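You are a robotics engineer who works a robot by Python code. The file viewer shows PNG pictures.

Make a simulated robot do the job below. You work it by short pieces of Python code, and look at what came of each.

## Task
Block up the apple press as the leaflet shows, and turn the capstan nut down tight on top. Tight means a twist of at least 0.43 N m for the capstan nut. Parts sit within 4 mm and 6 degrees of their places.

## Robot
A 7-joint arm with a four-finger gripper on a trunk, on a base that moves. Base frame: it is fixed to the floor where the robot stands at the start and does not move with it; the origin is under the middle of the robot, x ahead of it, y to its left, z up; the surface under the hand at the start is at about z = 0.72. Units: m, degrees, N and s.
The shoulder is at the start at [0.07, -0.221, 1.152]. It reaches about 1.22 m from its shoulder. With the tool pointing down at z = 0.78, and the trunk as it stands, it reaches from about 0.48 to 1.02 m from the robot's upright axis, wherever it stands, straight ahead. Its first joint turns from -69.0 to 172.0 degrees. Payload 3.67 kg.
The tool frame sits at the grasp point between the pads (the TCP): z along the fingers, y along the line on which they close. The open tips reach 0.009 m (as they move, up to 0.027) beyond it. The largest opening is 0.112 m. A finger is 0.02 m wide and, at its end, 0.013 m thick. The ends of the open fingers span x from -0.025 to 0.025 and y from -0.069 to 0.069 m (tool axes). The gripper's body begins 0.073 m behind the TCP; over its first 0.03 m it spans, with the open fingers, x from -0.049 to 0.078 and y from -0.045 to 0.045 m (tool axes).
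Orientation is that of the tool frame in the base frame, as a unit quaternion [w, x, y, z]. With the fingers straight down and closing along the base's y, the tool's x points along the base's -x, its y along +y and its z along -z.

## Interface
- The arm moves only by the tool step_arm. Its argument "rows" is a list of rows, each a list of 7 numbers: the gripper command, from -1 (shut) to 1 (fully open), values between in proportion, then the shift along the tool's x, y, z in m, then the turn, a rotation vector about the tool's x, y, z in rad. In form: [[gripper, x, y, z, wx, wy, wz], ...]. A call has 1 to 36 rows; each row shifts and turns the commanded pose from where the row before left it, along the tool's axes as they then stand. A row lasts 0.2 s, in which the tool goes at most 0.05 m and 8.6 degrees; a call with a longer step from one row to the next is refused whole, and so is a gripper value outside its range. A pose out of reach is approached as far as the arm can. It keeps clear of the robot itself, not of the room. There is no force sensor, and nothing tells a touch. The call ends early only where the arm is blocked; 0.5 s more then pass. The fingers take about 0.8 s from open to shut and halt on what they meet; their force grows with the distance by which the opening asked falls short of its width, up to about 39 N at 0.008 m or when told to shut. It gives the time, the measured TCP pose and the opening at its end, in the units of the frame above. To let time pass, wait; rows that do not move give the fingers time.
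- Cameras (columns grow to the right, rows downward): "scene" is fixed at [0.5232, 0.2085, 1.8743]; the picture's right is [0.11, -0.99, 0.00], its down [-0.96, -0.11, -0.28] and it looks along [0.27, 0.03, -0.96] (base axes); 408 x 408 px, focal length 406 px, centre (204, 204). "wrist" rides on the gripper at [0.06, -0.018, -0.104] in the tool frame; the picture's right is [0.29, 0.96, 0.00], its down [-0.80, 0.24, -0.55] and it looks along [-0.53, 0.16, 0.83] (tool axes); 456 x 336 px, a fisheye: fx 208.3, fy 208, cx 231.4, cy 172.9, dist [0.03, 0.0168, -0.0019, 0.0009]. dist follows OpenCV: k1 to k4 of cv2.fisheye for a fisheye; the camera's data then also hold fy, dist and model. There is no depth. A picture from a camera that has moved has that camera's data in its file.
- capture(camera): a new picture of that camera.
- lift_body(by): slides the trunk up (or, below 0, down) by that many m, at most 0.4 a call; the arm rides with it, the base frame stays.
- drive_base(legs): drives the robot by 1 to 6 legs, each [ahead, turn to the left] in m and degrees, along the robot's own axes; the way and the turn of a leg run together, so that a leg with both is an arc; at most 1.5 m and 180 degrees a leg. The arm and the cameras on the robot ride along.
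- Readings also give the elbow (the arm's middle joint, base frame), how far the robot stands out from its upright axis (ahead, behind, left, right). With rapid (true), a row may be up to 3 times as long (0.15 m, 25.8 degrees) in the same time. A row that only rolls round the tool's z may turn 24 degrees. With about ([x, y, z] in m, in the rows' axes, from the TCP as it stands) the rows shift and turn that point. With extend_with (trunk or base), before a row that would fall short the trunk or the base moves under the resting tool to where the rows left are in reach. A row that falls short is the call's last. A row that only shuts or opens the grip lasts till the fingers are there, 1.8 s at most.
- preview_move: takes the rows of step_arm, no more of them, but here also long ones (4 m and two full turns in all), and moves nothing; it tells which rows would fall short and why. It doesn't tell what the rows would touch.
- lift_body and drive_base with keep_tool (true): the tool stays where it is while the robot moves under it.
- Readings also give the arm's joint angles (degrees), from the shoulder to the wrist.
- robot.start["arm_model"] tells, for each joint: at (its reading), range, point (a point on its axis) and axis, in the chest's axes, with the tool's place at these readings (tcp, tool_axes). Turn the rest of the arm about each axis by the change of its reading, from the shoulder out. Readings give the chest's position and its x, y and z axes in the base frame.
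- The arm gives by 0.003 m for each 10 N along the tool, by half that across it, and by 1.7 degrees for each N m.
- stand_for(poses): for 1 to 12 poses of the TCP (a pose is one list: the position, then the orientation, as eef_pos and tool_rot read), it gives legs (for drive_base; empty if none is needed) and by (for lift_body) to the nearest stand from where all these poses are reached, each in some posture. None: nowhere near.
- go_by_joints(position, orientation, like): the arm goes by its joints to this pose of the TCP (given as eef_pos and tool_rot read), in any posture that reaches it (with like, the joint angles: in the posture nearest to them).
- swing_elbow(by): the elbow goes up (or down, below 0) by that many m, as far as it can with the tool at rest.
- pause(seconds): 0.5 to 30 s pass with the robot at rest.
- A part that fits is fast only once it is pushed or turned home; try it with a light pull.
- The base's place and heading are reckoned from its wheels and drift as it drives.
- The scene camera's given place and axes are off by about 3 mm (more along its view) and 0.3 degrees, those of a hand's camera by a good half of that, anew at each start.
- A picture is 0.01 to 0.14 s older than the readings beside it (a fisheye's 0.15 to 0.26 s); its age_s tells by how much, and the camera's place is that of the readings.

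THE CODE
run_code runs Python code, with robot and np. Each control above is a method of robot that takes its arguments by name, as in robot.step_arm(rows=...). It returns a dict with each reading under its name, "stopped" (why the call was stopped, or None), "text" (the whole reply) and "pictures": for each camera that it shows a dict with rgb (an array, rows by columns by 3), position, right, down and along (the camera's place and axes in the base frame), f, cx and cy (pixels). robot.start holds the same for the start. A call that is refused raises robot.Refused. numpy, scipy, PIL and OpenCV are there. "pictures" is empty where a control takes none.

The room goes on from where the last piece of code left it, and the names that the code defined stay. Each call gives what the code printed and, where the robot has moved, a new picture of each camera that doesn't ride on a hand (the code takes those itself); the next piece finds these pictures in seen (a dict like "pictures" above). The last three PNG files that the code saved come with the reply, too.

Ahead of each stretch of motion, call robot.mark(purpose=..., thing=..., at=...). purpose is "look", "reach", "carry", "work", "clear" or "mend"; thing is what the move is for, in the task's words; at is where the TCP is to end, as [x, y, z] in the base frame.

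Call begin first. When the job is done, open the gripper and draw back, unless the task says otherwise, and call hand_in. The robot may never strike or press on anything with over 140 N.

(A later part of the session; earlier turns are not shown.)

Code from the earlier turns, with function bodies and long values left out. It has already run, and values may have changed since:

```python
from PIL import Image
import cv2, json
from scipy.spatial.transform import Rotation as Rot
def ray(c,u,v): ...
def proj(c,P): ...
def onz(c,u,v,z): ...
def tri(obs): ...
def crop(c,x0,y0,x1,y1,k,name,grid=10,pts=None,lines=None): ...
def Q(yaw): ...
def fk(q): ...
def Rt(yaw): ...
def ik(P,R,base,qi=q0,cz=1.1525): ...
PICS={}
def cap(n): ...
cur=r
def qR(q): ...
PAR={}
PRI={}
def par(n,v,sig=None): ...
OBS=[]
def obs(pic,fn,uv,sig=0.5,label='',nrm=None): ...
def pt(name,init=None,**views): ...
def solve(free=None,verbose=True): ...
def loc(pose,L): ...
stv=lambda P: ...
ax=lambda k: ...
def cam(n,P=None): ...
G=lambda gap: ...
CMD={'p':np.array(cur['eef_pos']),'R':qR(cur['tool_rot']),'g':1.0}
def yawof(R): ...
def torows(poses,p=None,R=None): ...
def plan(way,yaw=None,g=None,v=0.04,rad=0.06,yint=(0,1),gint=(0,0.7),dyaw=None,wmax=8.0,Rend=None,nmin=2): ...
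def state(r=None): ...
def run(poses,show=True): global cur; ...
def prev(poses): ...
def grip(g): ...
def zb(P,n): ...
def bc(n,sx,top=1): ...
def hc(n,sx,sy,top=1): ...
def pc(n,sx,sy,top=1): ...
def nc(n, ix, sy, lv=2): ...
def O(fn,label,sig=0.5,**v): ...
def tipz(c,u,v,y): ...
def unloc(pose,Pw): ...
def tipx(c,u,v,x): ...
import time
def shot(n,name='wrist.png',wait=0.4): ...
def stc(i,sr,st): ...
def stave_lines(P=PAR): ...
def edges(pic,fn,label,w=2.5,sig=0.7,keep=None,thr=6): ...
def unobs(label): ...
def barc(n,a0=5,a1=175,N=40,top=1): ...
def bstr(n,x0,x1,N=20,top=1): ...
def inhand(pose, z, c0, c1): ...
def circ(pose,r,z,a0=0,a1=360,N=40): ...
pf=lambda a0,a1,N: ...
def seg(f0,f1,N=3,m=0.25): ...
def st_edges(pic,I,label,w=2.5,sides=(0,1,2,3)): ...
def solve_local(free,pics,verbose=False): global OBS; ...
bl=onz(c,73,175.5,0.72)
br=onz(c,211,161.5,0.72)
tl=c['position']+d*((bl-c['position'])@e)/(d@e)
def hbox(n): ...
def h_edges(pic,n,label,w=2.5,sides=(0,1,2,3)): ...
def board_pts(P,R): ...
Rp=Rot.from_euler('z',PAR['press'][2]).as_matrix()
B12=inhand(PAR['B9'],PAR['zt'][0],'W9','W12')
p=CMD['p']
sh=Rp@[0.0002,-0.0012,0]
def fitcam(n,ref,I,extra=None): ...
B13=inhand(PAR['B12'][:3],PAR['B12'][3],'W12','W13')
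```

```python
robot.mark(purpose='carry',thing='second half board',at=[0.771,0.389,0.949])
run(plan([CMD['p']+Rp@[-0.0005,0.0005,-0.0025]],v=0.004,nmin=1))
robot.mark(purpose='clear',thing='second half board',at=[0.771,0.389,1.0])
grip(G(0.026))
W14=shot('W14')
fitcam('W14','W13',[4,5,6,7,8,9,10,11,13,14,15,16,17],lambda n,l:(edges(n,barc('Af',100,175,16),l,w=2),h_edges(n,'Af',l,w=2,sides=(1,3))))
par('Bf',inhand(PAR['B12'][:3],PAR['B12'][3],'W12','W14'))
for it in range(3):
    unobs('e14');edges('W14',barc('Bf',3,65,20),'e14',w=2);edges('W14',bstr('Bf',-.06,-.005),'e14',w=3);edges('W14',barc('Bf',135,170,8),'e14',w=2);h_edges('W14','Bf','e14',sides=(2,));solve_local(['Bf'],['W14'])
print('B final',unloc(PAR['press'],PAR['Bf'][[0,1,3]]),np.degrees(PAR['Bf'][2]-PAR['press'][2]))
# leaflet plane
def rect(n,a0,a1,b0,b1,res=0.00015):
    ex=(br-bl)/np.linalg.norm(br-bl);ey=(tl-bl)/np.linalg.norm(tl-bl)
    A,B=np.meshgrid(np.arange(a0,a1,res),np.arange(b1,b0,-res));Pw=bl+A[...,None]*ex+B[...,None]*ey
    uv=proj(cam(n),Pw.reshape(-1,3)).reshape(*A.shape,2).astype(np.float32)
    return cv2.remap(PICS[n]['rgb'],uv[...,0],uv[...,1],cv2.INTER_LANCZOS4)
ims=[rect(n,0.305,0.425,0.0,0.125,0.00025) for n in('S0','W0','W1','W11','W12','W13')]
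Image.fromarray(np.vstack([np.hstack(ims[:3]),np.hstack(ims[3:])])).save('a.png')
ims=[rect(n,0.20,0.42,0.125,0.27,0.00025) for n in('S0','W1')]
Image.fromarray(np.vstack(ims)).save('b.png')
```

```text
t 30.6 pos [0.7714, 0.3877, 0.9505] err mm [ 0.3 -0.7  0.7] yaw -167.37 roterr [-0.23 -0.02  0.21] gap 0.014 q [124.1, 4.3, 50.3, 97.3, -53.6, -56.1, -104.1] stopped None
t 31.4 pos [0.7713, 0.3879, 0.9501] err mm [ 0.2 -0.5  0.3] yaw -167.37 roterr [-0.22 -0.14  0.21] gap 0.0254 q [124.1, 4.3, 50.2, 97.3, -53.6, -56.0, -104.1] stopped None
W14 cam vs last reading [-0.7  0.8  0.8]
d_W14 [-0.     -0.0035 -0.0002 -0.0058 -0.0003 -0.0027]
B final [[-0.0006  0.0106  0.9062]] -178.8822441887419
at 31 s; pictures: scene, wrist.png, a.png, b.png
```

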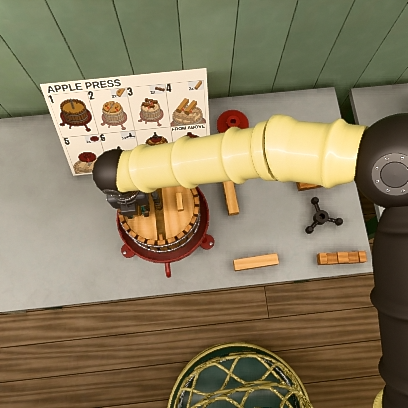

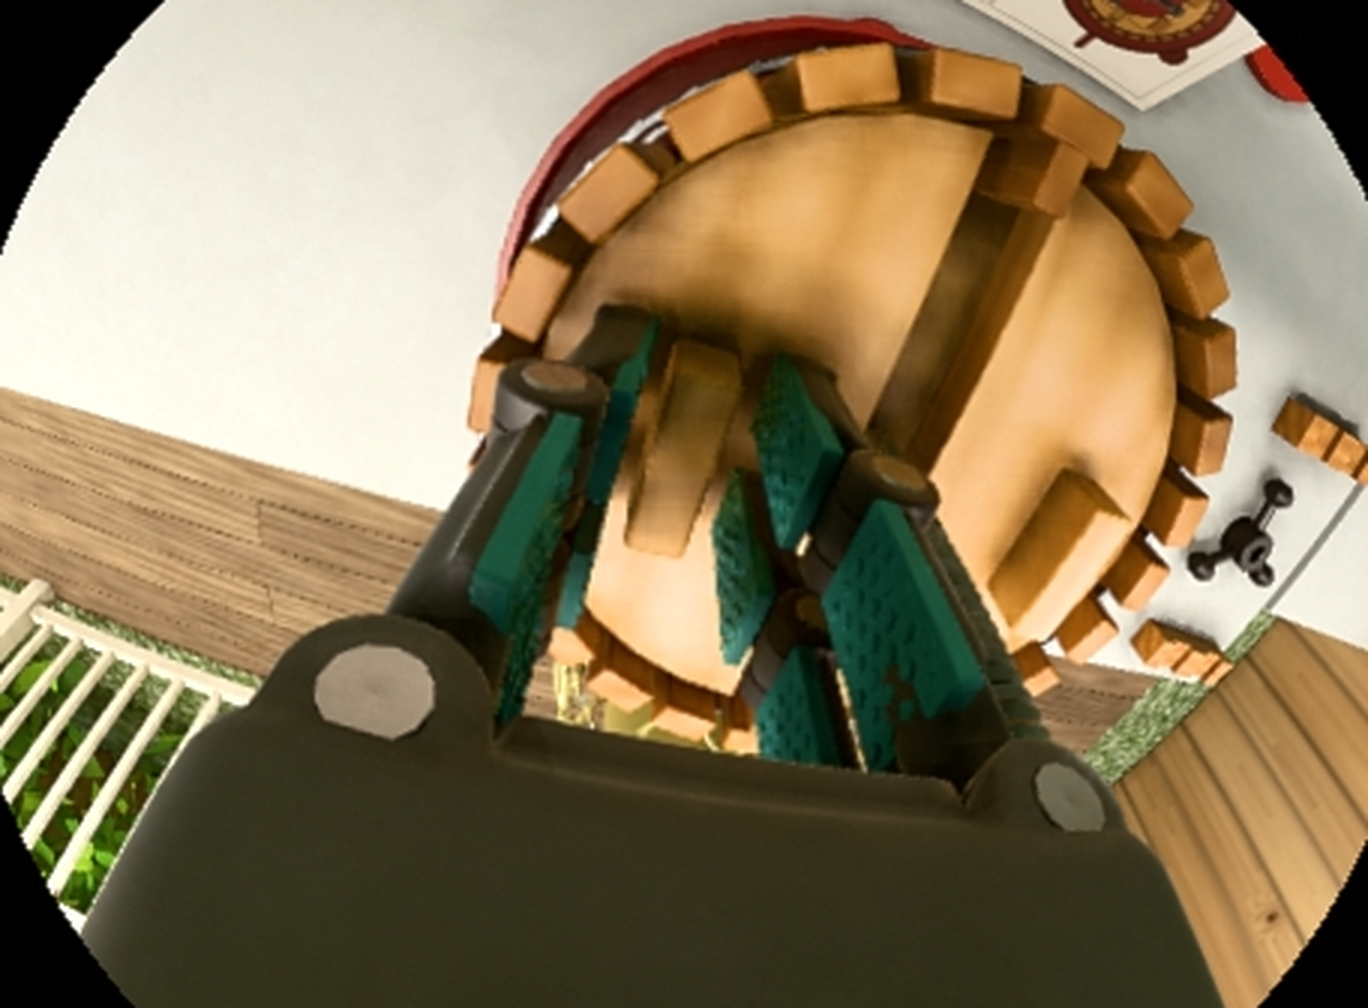

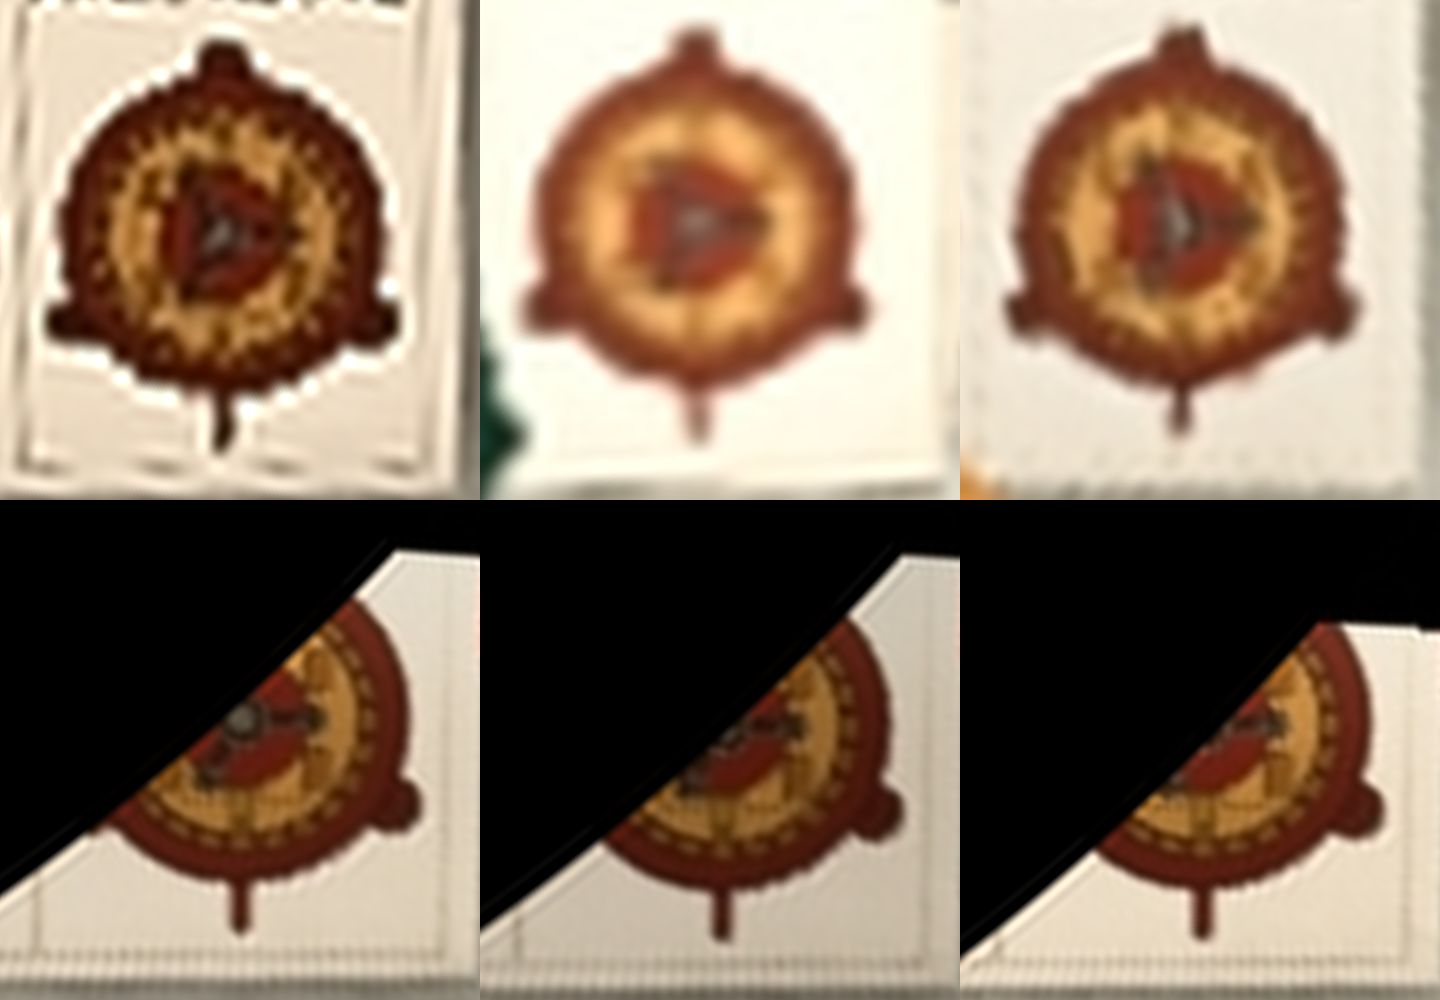

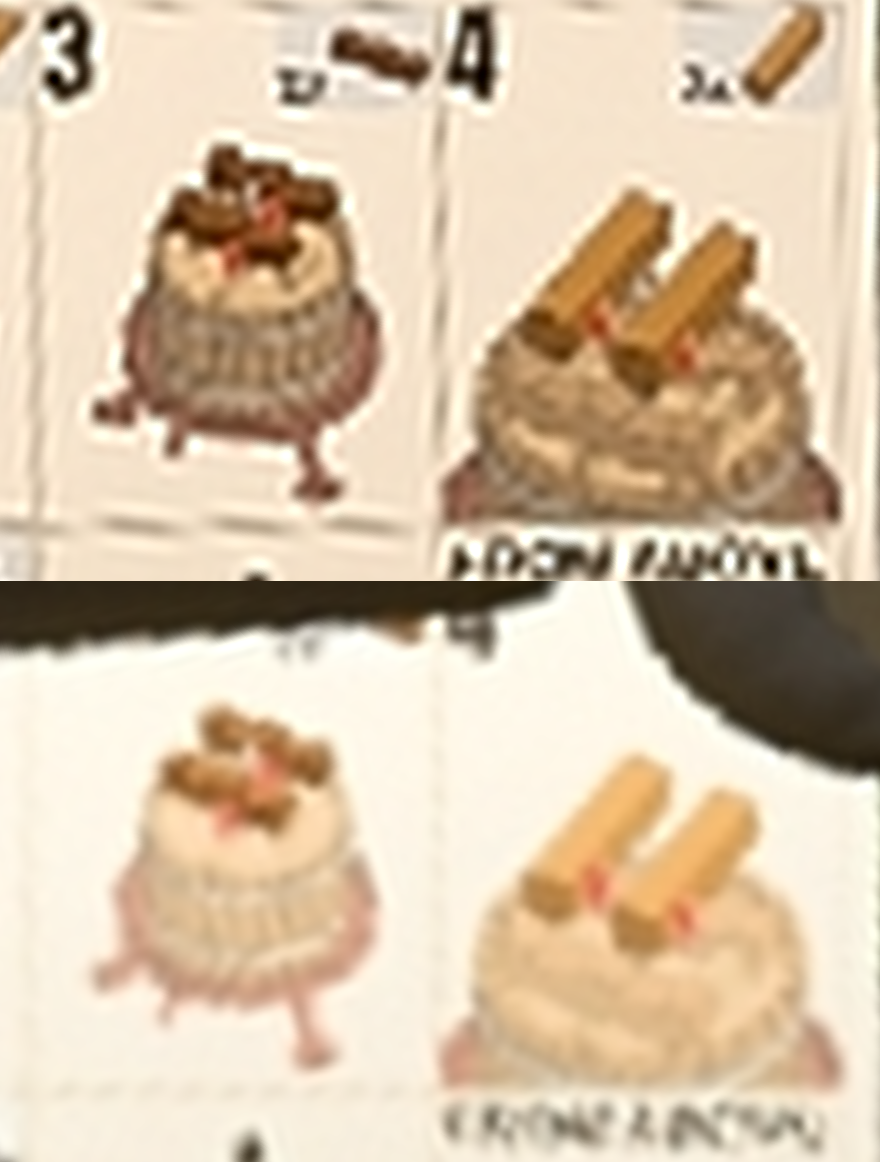

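```python
outs=[]
for n,(cx_,cy_) in {'W11':(243,219),'W12':(245,226),'W13':(243,224),'W10':(243,222)}.items():
    a=0.305+cx_*0.00025;b=0.125-cy_*0.00025
    im=rect(n,a-0.0375,a+0.0375,b-0.0375,b+0.0375,0.00012)[:625,:625].astype(float)
    im=np.clip(im*1.6,0,255).astype(np.uint8).copy();k=(125*0.00025/0.0931)/0.00012
    for cc in (0.0375,):
        for sx in(-1,1):
            for sy in (-1,1):
                for yy in (cc-0.0147,cc+0.0147):
                    cv2.line(im,(int(312+sx*k*0.066),int(312+sy*k*yy)),(int(312+sx*k*0.074),int(312+sy*k*yy)),(0,255,255),1)
    cv2.circle(im,(312,312),int(k*0.0931),(0,255,255),1);cv2.circle(im,(312,312),3,(0,255,255),1)
    outs.append(im)
Image.fromarray(np.vstack([np.hstack(outs[:2]),np.hstack(outs[2:])])).save('a.png')
n1=PAR['N1'];yN=np.degrees(n1[2])+90
p=CMD['p']
pl=plan([p+[0,0,0.13],[0.86,0.16,1.07],[n1[0]-0.01,n1[1]+0.02,0.92],[n1[0],n1[1],0.83]],yaw=yN,g=G(0.046),rad=0.05,gint=(0.3,0.7))
prev(pl)
print(cur['joint angles'],cur['elbow'])
```

```text
21 rows; every row is in reach
[124.1, 4.3, 50.2, 97.3, -53.6, -56.0, -104.1] [0.7294, -0.0197, 1.4266]
at 31 s; pictures: scene, a.png
```

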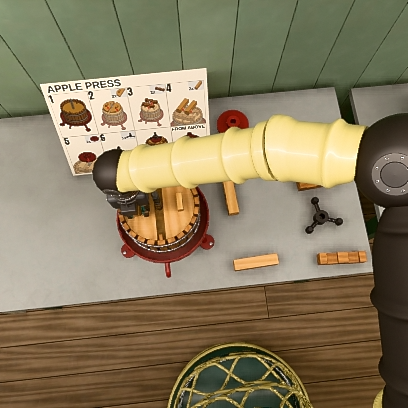

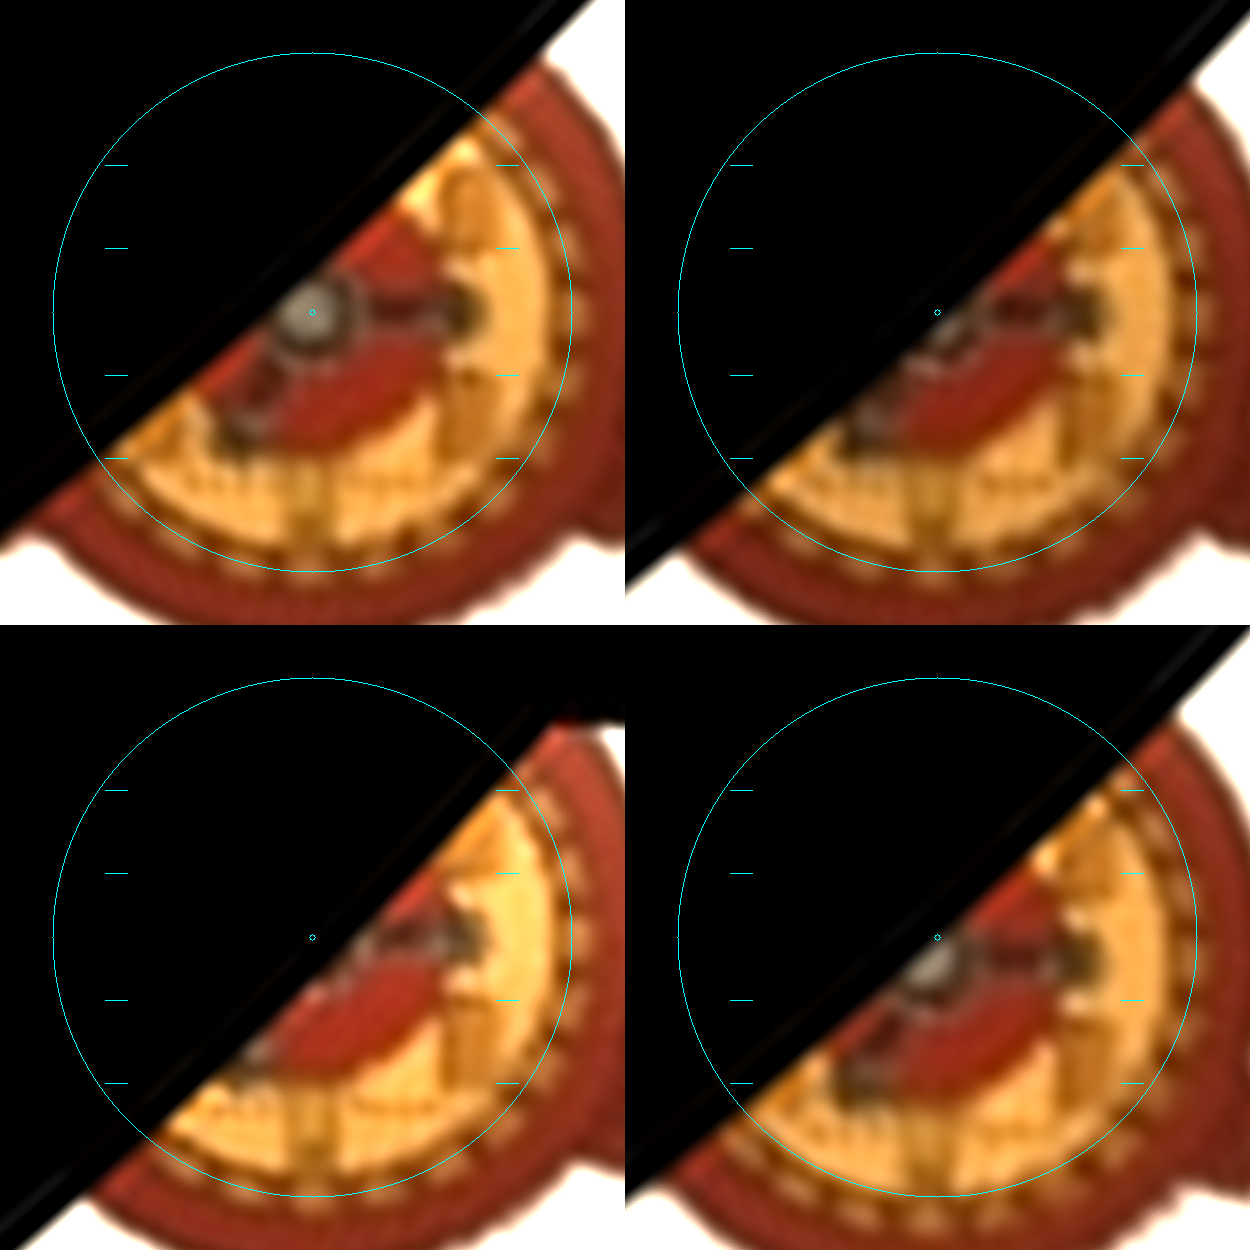

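```python
robot.mark(purpose='reach',thing='notched block',at=[float(n1[0]),float(n1[1]),0.772])
run(pl)
W15=shot('W15')
def nb_lines(n):
    L=[np.vstack([nc(n,a,s1,2)(PAR) for a,s1 in[(i,-1),(i,1),(j,1),(j,-1),(i,-1)]]) for i,j in[(-3,-2),(-1,1),(2,3)]]
    return L+[np.vstack([nc(n,a,s1,0)(PAR) for a,s1 in[(-3,-1),(-3,1),(3,1),(3,-1),(-3,-1)]])]
crop(cam('W15'),130,50,330,190,6,'a.png',lines=nb_lines('N1'))
crop(cam('W15'),130,50,330,190,6,'b.png')
```

```text
t 36.1 pos [0.9546, -0.1026, 0.829] err mm [ 0.4 -0.6 -1. ] yaw -163.45 roterr [-0.08 -0.24  0.1 ] gap 0.0457 q [124.7, 51.1, 29.8, 106.8, -76.0, -54.9, -137.0] stopped None
W15 cam vs last reading [0.4 0.7 0.9]
at 36 s; pictures: scene, wrist.png, a.png, b.png
```

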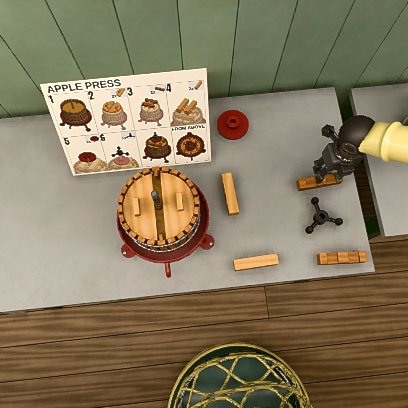

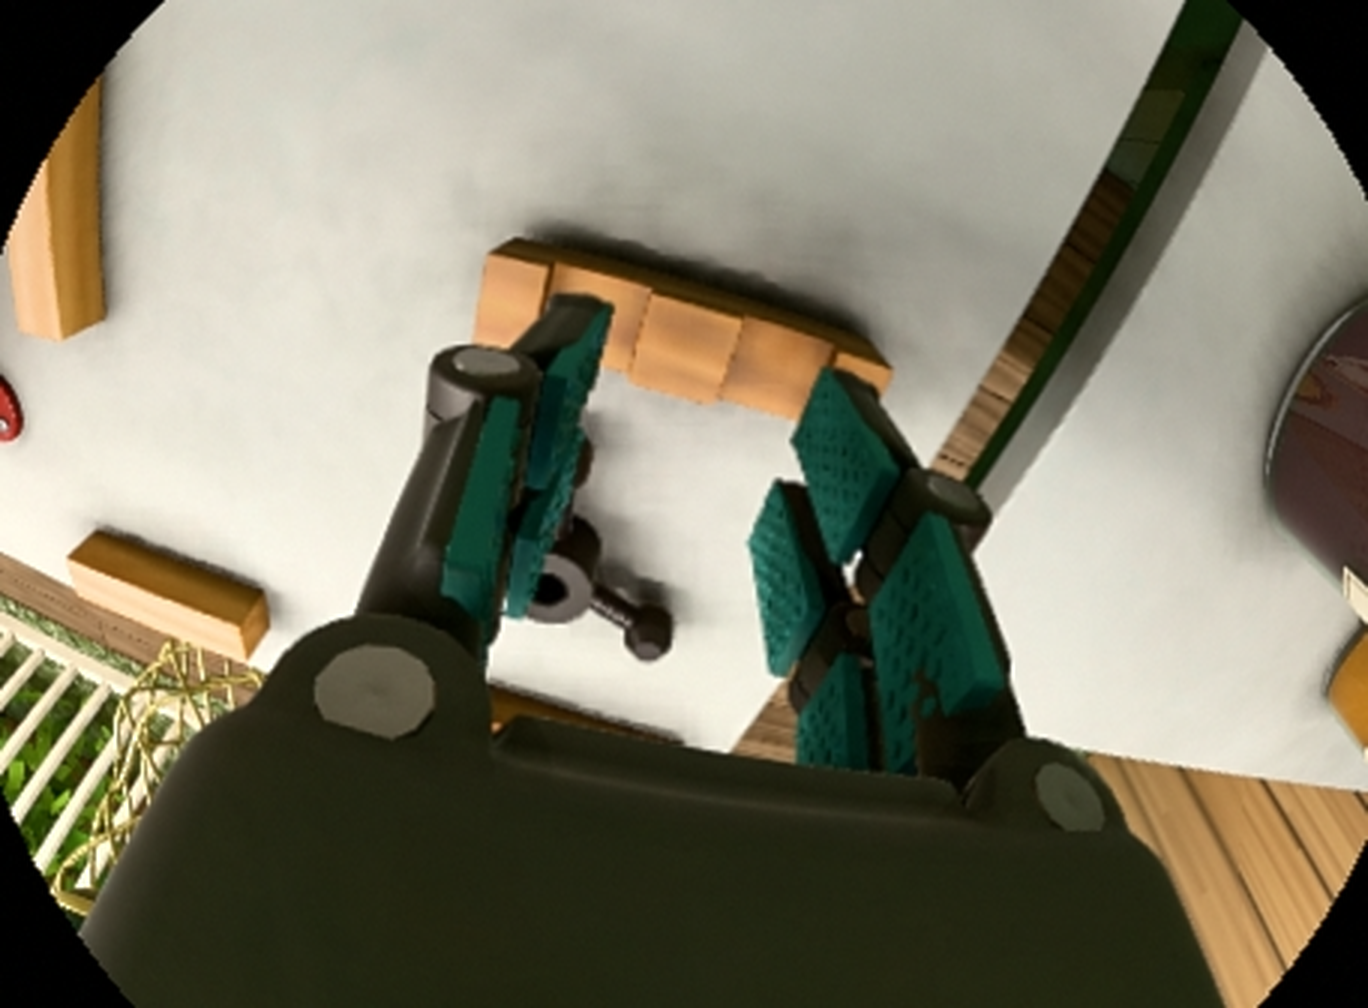

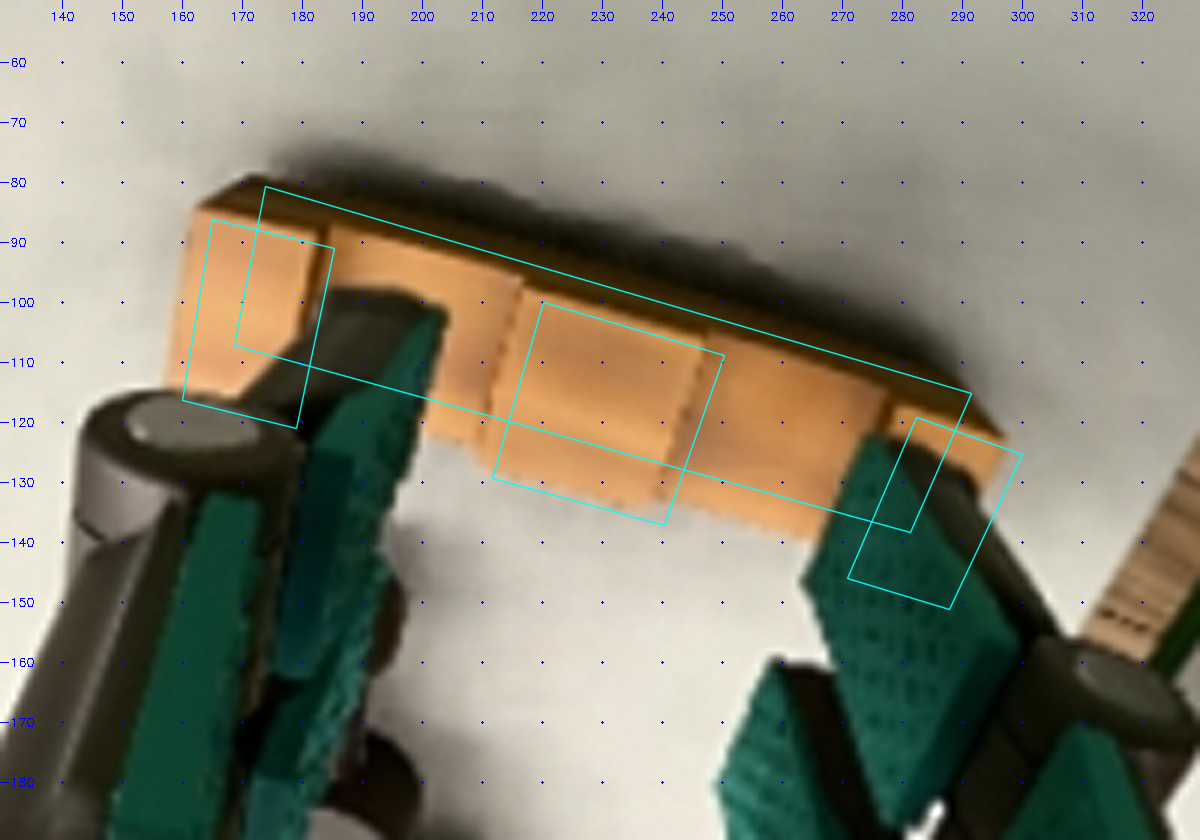

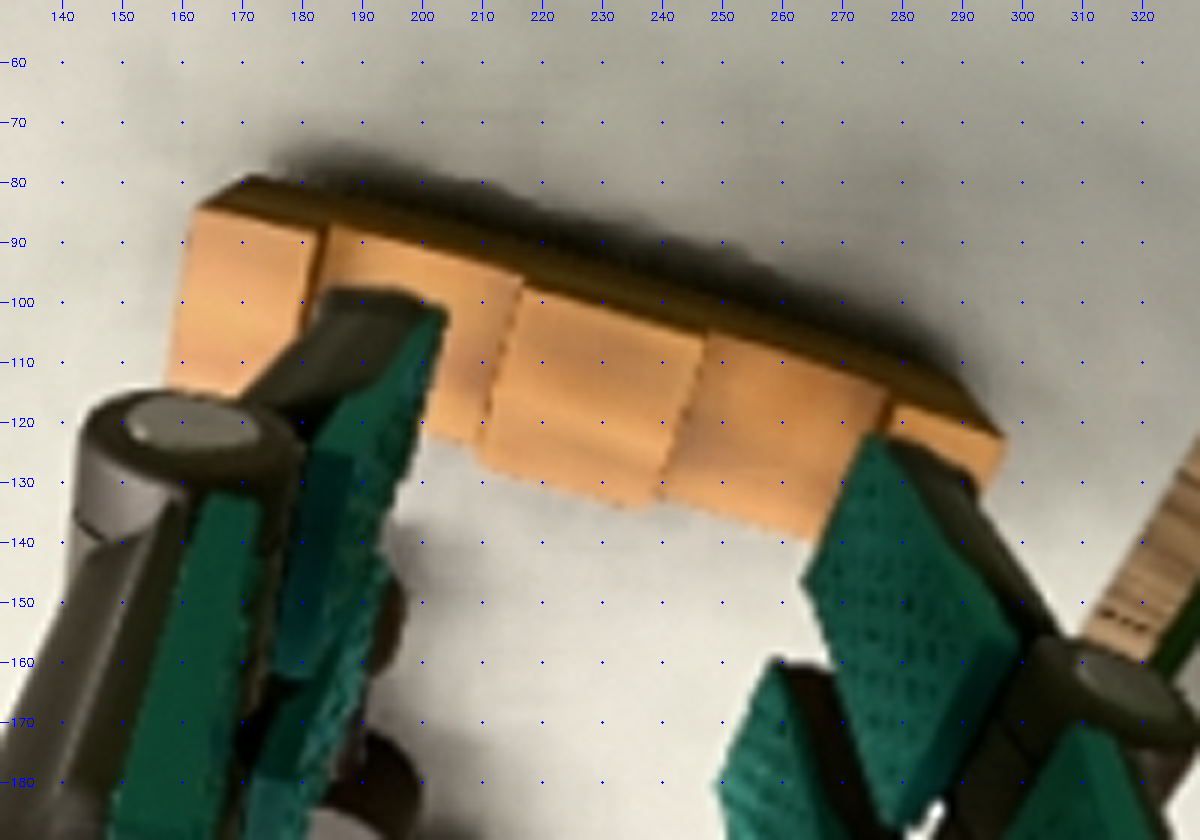

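```python
for ix,sy,lv,uv in [(3,-1,2,(162,84.3)),(2,-1,2,(182,88.7)),(1,-1,2,(217,97.7)),(-1,-1,2,(247.3,106.3)),(-2,-1,2,(279.3,116.7)),(-3,-1,2,(297.3,122.7)),(1,1,2,(209,127)),(-1,1,2,(237.3,134.7)),(3,-1,0,(171,78.7)),(2,-1,1,(184.5,87))]:
    O(nc('N1',ix,sy,lv),'N1',W15=uv)
unobs('aW11');unobs('s11');unobs('e11');OBS[:]=[o for o in OBS if o[0] not in('W11',)]
for k in ['d_W11','B11','B10','B13']: PAR.pop(k,None);PRI.pop(k,None)
for k in list(PRI):
    if k.startswith('d_W'): PRI[k]=(np.zeros(6),np.array([.001]*3+[.0025]*3))
PRI.pop('A5',None)
t0=time.time()
# merge the many small observation groups to speed things up
def compact():
    from collections import OrderedDict
    g=OrderedDict()
    for o in OBS: g.setdefault((o[0],o[4],o[3],o[5] is None),[]).append(o)
    return len(OBS),len(g)
print(compact(),sum(len(v) for v in PAR.values()))
solve();print(time.time()-t0)
```

```text
(523, 113) 186
scene [ 0.     -0.0029  0.0093 -0.0005  0.0029 -0.0038] +- [0.0022 0.0026 0.0028 0.0023 0.0022 0.0032]
mount [ 0.0014 -0.      0.0006 -0.0058  0.0039 -0.001 ] +- [0.0004 0.0009 0.0013 0.0013 0.0016 0.0017]
d_W0 [ 0.      0.0002  0.0003  0.0005 -0.0015  0.0006] +- [0.001  0.001  0.0008 0.0022 0.0022 0.0024]
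press [0.7814 0.3391 0.2076] +- [0.0004 0.0004 0.002 ]
rim [0.0939 0.9353] +- [0.0003 0.0017]
sptop [1.0235] +- [0.0017]
pulp [0.9064] +- [0.0018]
nut [ 0.8436 -0.107   0.7492] +- [0.001  0.0015 0.0028]
ball1 [ 0.8935 -0.0886  0.7364] +- [0.0017 0.0017 0.0036]
ball2 [ 0.8031 -0.0742  0.7386] +- [0.0015 0.0015 0.0041]
bolt [0.7367 0.2031 0.7286] +- [0.0006 0.0007 0.0018]
drift [ 0.0021 -0.0062 -0.005 ] +- [0.0015 0.0017 0.003 ]
d_W1 [ 0.0012  0.0024 -0.0015 -0.0039  0.0014  0.0008] +- [0.0007 0.0008 0.0007 0.0019 0.0019 0.0014]
d_W2 [ 0.      0.0002  0.002  -0.0009  0.0007 -0.0001] +- [0.0006 0.0005 0.0006 0.002  0.0021 0.0014]
zt [0.7204] +- [0.0017]
board [0.0852 0.077  0.018 ] +- [0.0003 0.001  0.0007]
handle [0.0211 0.0065 0.0418 0.0209] +- [0.0002 0.0001 0.0002 0.0003]
nb [0.0646 0.0147 0.0313 0.014  0.0457 0.008 ] +- [0.0003 0.0001 0.0004 0.0002 0.0003 0.0003]
pb [0.0615 0.0143 0.0282] +- [0.0003 0.0002 0.0007]
A [0.8366 0.0949 0.3216] +- [0.0005 0.0005 0.0028]
B [ 1.0884  0.0544 -0.0966] +- [0.0009 0.0008 0.0054]
N1 [ 0.9546 -0.1002  1.859 ] +- [0.0007 0.0007 0.0029]
N2 [ 0.7313 -0.1675  1.7106] +- [0.0011 0.0011 0.0101]
P1 [0.695  0.0723 1.8246] +- [0.0007 0.0007 0.0064]
P2 [0.8891 0.1612 0.2693] +- [0.0006 0.0006 0.0073]
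d_W3 [ 0.0008  0.0004 -0.0007  0.0001 -0.0022  0.0009] +- [0.0005 0.0005 0.0005 0.0018 0.0022 0.0015]
d_W4 [-0.     -0.     -0.0008 -0.0001 -0.0002 -0.    ] +- [0.001  0.001  0.0008 0.0025 0.0025 0.0025]
d_W5 [-0.0006 -0.0007  0.0008  0.0002  0.0015 -0.0015] +- [0.0005 0.0005 0.0005 0.0017 0.0021 0.0014]
stave [0.0053 0.0087] +- [0. 0.]
bR [0.0858 0.0092] +- [0.0003 0.0002]
A4 [0.8368 0.0952 0.3239] +- [0.0011 0.0011 0.0054]
A5 [0.7823 0.3206 0.2098 0.9613] +- [0.0006 0.0006 0.0068 0.0022]
pr [0.0873] +- [0.0004]
d_W6 [-0.0003 -0.0004  0.0009  0.0006 -0.0007  0.002 ] +- [0.0005 0.0005 0.0005 0.0018 0.002  0.0014]
d_W7 [-0.001  -0.0001  0.0001 -0.0007 -0.0008  0.0012] +- [0.0005 0.0005 0.0005 0.0018 0.0019 0.0014]
d_W8 [-0.0002 -0.0004 -0.0013 -0.0004  0.0003  0.0001] +- [0.0008 0.0008 0.0007 0.0025 0.0025 0.0024]
Af [0.7839 0.3289 0.2185 0.9059] +- [0.0004 0.0004 0.0068 0.0017]
d_W9 [-0.      0.      0.      0.0001 -0.0002  0.    ] +- [0.001  0.001  0.0006 0.0025 0.0025 0.0025]
d_W10 [ 0.001  -0.0001 -0.0015 -0.0017 -0.0008  0.0008] +- [0.0005 0.0005 0.0005 0.0023 0.0022 0.0015]
B9 [ 1.0878  0.0536 -0.1021] +- [0.0011 0.0011 0.0052]
d_W12 [-0.0001 -0.0001 -0.0004  0.0004 -0.0003 -0.0006] +- [0.0005 0.0005 0.0005 0.0021 0.0022 0.0015]
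B12 [ 0.7793  0.3494 -2.9475  0.9413] +- [0.0004 0.0005 0.0044 0.0018]
d_W13 [-0.0002 -0.0007  0.0017 -0.0018  0.0001 -0.0019] +- [0.0005 0.0005 0.0005 0.002  0.002  0.0014]
d_W14 [-0.      0.0008 -0.0002 -0.0022  0.0019 -0.0001] +- [0.0005 0.0005 0.0005 0.002  0.0022 0.0013]
Bf [ 0.7788  0.3498 -2.915   0.9056] +- [0.0004 0.0005 0.0059 0.0017]
d_W15 [-0.0003 -0.0001  0.0007 -0.0003  0.0001 -0.0007] +- [0.0008 0.0008 0.0008 0.0024 0.0025 0.0023]
[('W0', 'B-', 0.7), ('W1', 'h', 0.73), ('S0', 'P1 near-y', 0.7), ('W0', 'P2 near-y', 0.97), ('W3', 'h', 0.91), ('W3', 'h', 1.18), ('W3', 'h', 0.85), ('W5', 'stc', 0.79), ('W6', 's6', 1.29), ('W6', 's6', 1.53), ('W6', 's6', 1.27), ('W6', 's6', 1.52), ('W6', 's6', 0.89), ('W6', 's6', 0.98), ('W6', 's6', 0.92), ('W6', 'pe', 0.74), ('W7', 's7', 1.55), ('W7', 's7', 1.33), ('W7', 's7', 1.51), ('W7', 's7', 1.34), ('W7', 's7', 1.59), ('W7', 's7', 0.97), ('W7', 's7', 0.95), ('W7', 's7', 0.76), ('W7', 's7', 1.14), ('W10', 'top', 0.71), ('W10', 's10', 1.29), ('W10', 's10', 1.09), ('W10', 's10', 1.6), ('W10', 's10', 0.77), ('W10', 's10', 0.71), ('W10', 's10', 0.74), ('W12', 's12', 1.0), ('W12', 's12', 1.42), ('W12', 's12', 1.53), ('W12', 's12', 1.43), ('W12', 's12', 0.87), ('W12', 's12', 0.79), ('W12', 's12', 0.8), ('W12', 's12', 0.86), ('W12', 's12', 0.8), ('W13', 'sW13', 1.32), ('W13', 'sW13', 0.9), ('W13', 'sW13', 1.56), ('W13', 'sW13', 1.44), ('W13', 'sW13', 0.77), ('W13', 'sW13', 0.91), ('W14', 'sW14', 2.04), ('W14', 'sW14', 1.23), ('W14', 'sW14', 1.46), ('W14', 'sW14', 1.42), ('W14', 'sW14', 0.75), ('W14', 'sW14', 0.73), ('W14', 'sW14', 0.8)]
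108.14862728118896
at 36 s; pictures: none, as the robot has not moved
```

```python
BASEOBS=list(OBS);OBS[:]=[]   # cameras and shapes are now fixed; further fits are local
n1=PAR['N1'];gz=PAR['zt'][0]+PAR['nb'][2]-PAR['nb'][5]+0.027+0.0008
run(plan([[n1[0],n1[1],0.80],[n1[0],n1[1],gz]],yaw=np.degrees(n1[2])+90,g=G(0.042),v=0.02))
grip(-1)
W16=shot('W16')
crop(cam('W16'),110,60,360,220,5,'a.png',lines=nb_lines('N1'))
```

```text
t 37.5 pos [0.9543, -0.1009, 0.7724] err mm [-0.3 -0.7  1. ] yaw -163.45 roterr [-0.1  -0.13  0.04] gap 0.0415 q [119.6, 49.2, 29.0, 104.9, -77.9, -50.1, -135.9] stopped None
t 38.3 pos [0.9542, -0.1008, 0.7729] err mm [-0.4 -0.6  1.5] yaw -163.45 roterr [-0.1  -0.13  0.04] gap 0.0295 q [119.7, 49.2, 29.0, 105.0, -77.8, -50.1, -135.9] stopped None
W16 cam vs last reading [0.2 0.5 0.4]
at 38 s; pictures: scene, wrist.png, a.png
```

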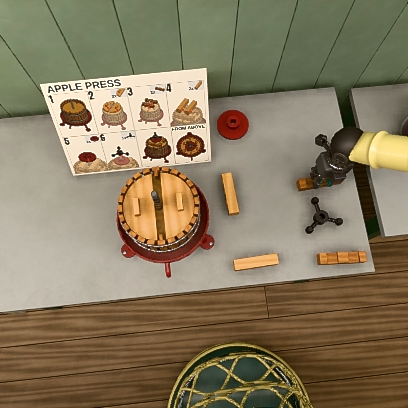

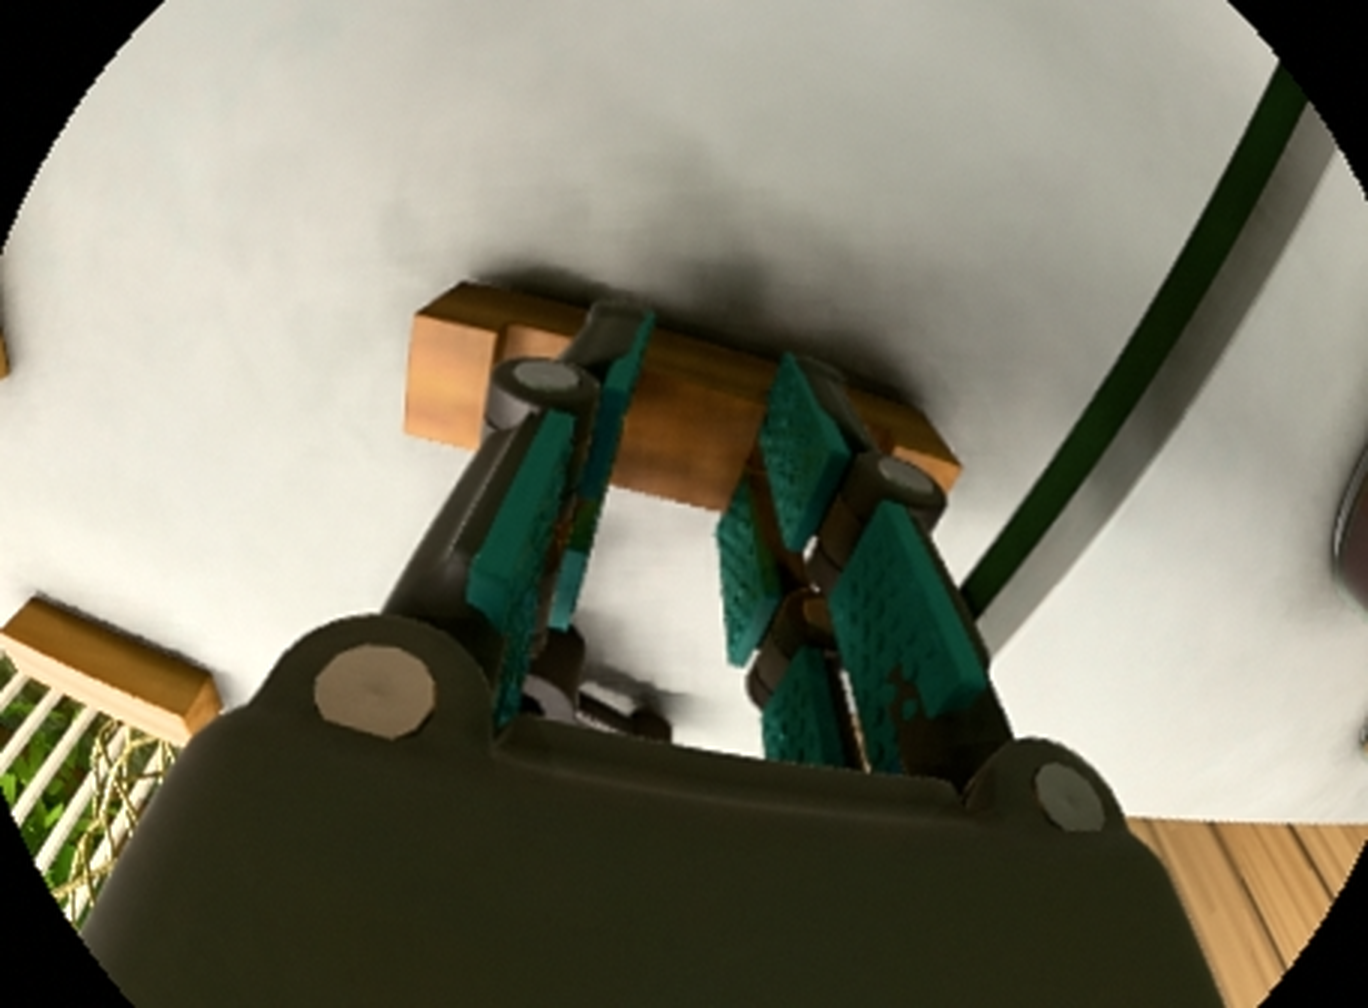

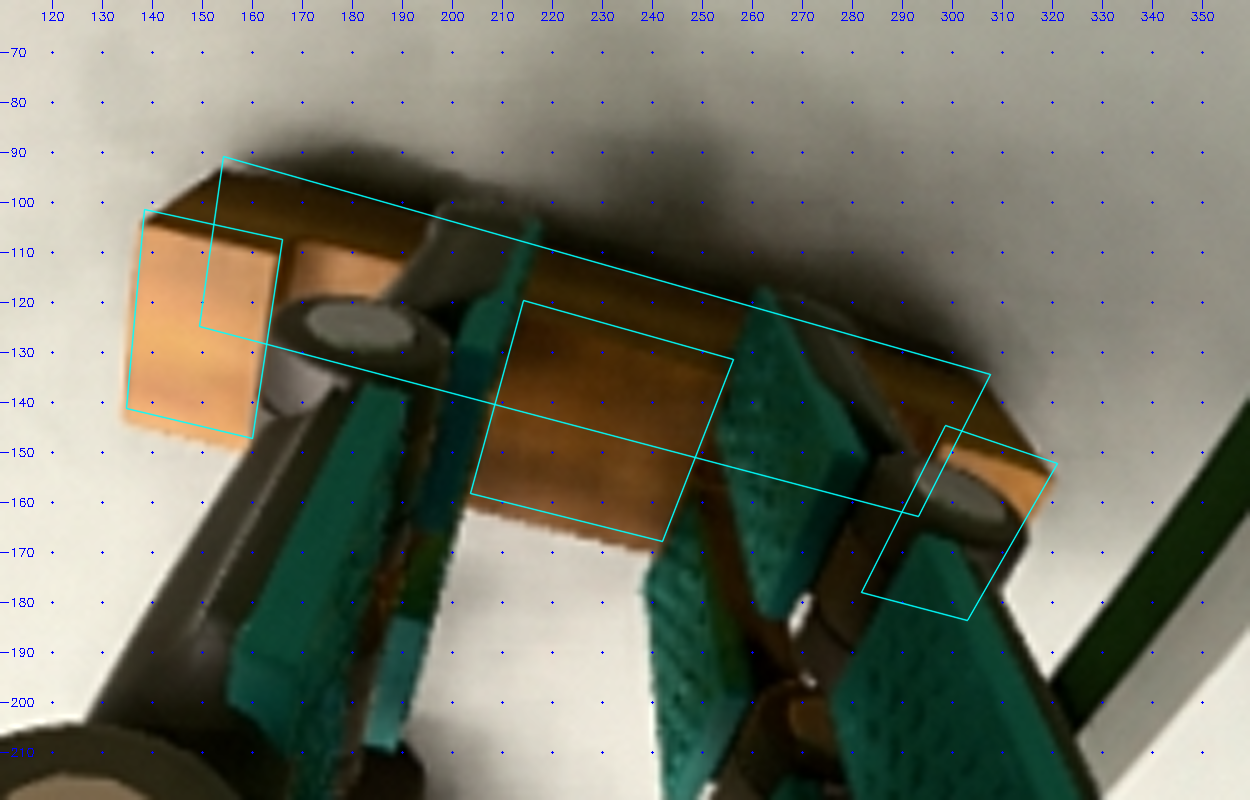

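```python
par('N1g',[*PAR['N1'],PAR['zt'][0]])
for ix,sy,lv,uv in [(3,-1,2,(137.7,104)),(2,-1,2,(165.3,110.3)),(-2,-1,2,(297.8,147.5)),(-3,-1,2,(320.3,155)),(3,1,2,(134,144)),(3,-1,0,(154,93.3))]:
    O(nc('N1g',ix,sy,lv),'N1g',W16=uv)
edges('W16',seg(nc('N1g',-1,1),nc('N1g',1,1),5),'N1g',w=4)
solve_local(['N1g'],['W16'],True)
def intool(pose,pic):
    c=cam(pic);Rc=np.stack([c['right'],c['down'],c['along']],1);c0=PICS[pic];R0=np.stack([c0['right'],c0['down'],c0['along']],1)
    x=PAR['mount'];Rn=R0@Rot.from_rotvec(x[3:]).as_matrix();pn=c0['position']+R0@x[:3]
    P=Rn@Rc.T@(np.array([pose[0],pose[1],pose[3]])-c['position'])+pn;R=qR(c0['q']);tcp=c0['position']-R@[0.06,-0.018,-0.104]
    return R.T@(P-tcp),np.degrees(pose[2])-yawof(R)
print(intool(PAR['N1g'],'W16'))
yP=np.degrees(PAR['press'][2])
t1=loc(PAR['press'],[0.0425,0,1.005])[0];v1=loc(PAR['press'],[0.068,-0.03,1.03])[0]
robot.mark(purpose='carry',thing='notched block',at=[float(t1[0]),float(t1[1]),0.976])
p=CMD['p']
pl=plan([p+[0,0,0.10],loc(PAR['press'],[0.08,-0.22,1.035])[0],v1,t1],yaw=yP+180,rad=0.07,v=0.036,yint=(0.15,0.8))
for P,R,g in pl[-9:]: print(unloc(PAR['press'],P)[0])
prev(pl);run(pl)
W17=shot('W17')
```

```text
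N1g [ 0.9529 -0.1008  1.8564  0.7213] +- [0.0002 0.0002 0.0028 0.0004]
[]
(array([-0.0017, -0.0001,  0.052 ]), np.float64(269.81348018378907))
[ 0.0793 -0.2356  1.0185]
[ 0.0783 -0.2016  1.0286]
[ 0.0766 -0.1664  1.033 ]
[ 0.0744 -0.1309  1.0327]
[ 0.0721 -0.0955  1.0317]
[ 0.0678 -0.0604  1.0286]
[ 0.0588 -0.0271  1.0207]
[ 0.0488 -0.0079  1.0112]
[ 0.0425 -0.      1.005 ]
19 rows; every row is in reach
t 42.6 pos [0.8216, 0.3475, 1.0054] err mm [-1.4 -0.4  0.4] yaw -167.83 roterr [-0.2  -0.25  0.28] gap 0.0295 q [125.9, 10.7, 51.4, 96.0, -53.2, -61.7, -109.4] stopped None
W17 cam vs last reading [ 0.8  0.8 -0.6]
at 43 s; pictures: scene, wrist.png
```

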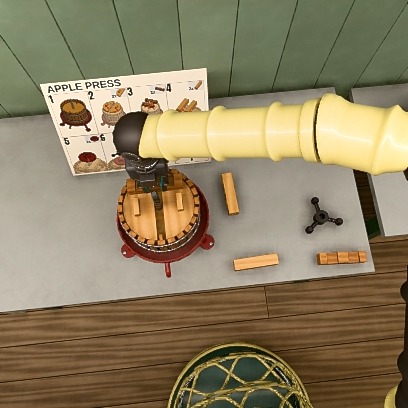

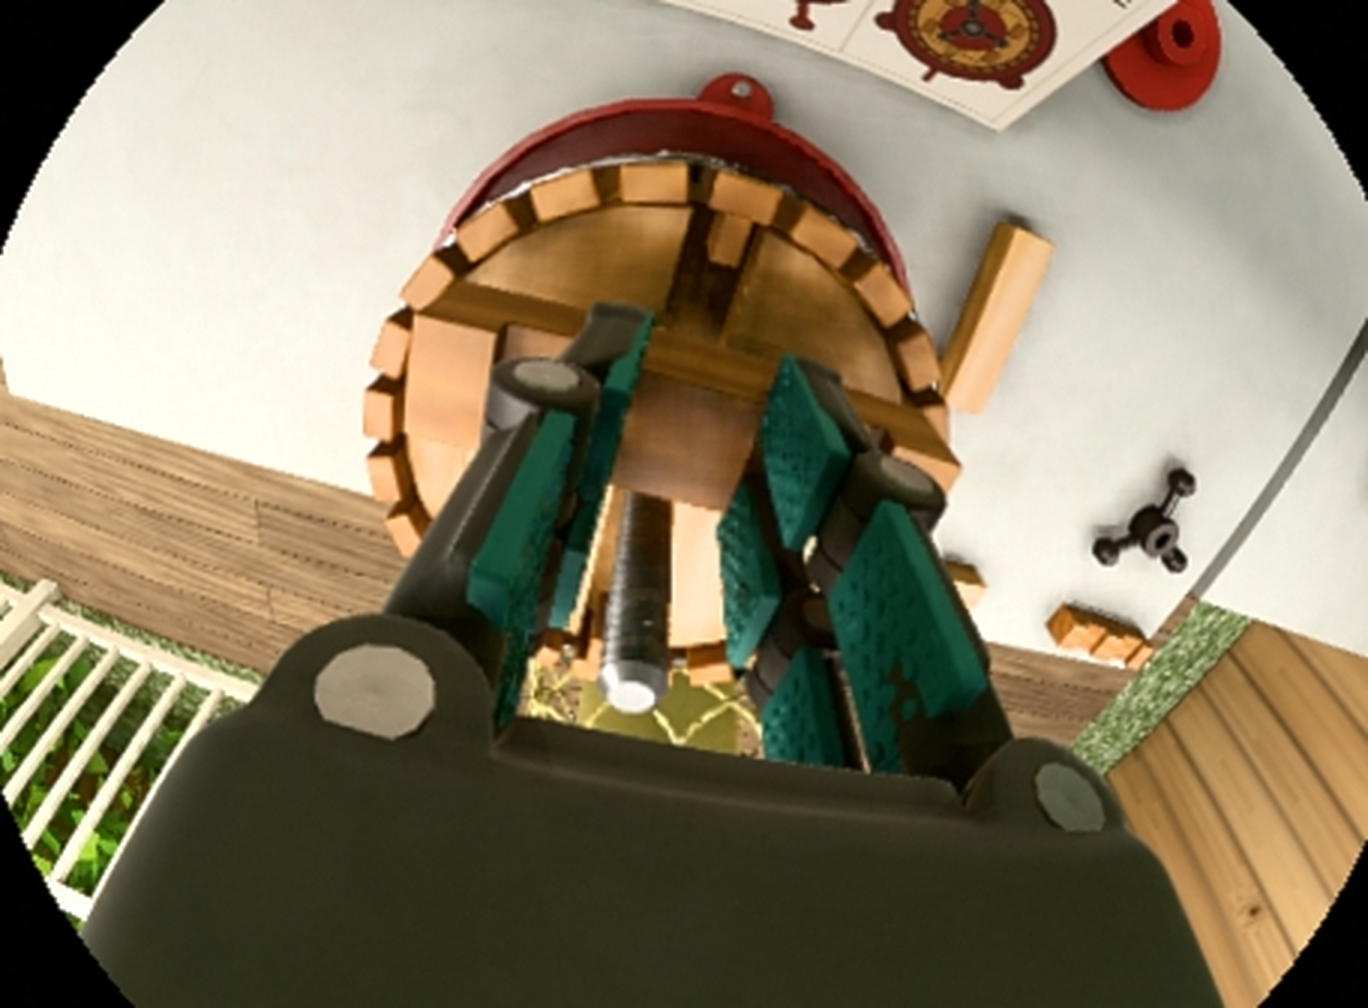

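```python
def fitcam(n,I,extra=None,top=None,w0=3.0):
    PRI['d_'+n]=(np.zeros(6),np.array([.0015]*3+[.003]*3));PAR['d_'+n]=np.zeros(6)
    if top is not None: unobs('t'+n);O(ax('sptop'),'t'+n,0.4,**{n:top})
    for it in range(3):
        unobs('s'+n);st_edges(n,I,'s'+n,w=w0-it*.6)
        if extra: extra(n,'s'+n)
        solve_local(['d_'+n],[n])
    print('d_'+n,PAR['d_'+n])
def rel(pose,name=''):
    q=unloc(PAR['press'],np.array(pose)[[0,1,3]])[0];a=(np.degrees(pose[2]-PAR['press'][2])+45)%90-45;print(name,'in press frame',q,'turn %.2f'%a);return q,a
fitcam('W17',[8,9,10,11,12,13,14,15,16,17,18,19,20],top=(210.3,232))
par('N17',inhand(PAR['N1g'][:3],PAR['N1g'][3],'W16','W17'));rel(PAR['N17'])
crop(cam('W17'),110,40,340,250,5,'a.png',lines=nb_lines('N17')+stave_lines(),pts=ax('sptop')(PAR))
im=rect('W17',0.32,0.41,0.025,0.115,0.00008);Image.fromarray(np.clip(im*1.4,0,255).astype(np.uint8)).save('b.png')
```

```text
d_W17 [ 0.001   0.0004  0.0013 -0.0004  0.      0.001 ]
 in press frame [0.0418 0.0002 0.954 ] turn 0.29
at 43 s; pictures: a.png, b.png
```

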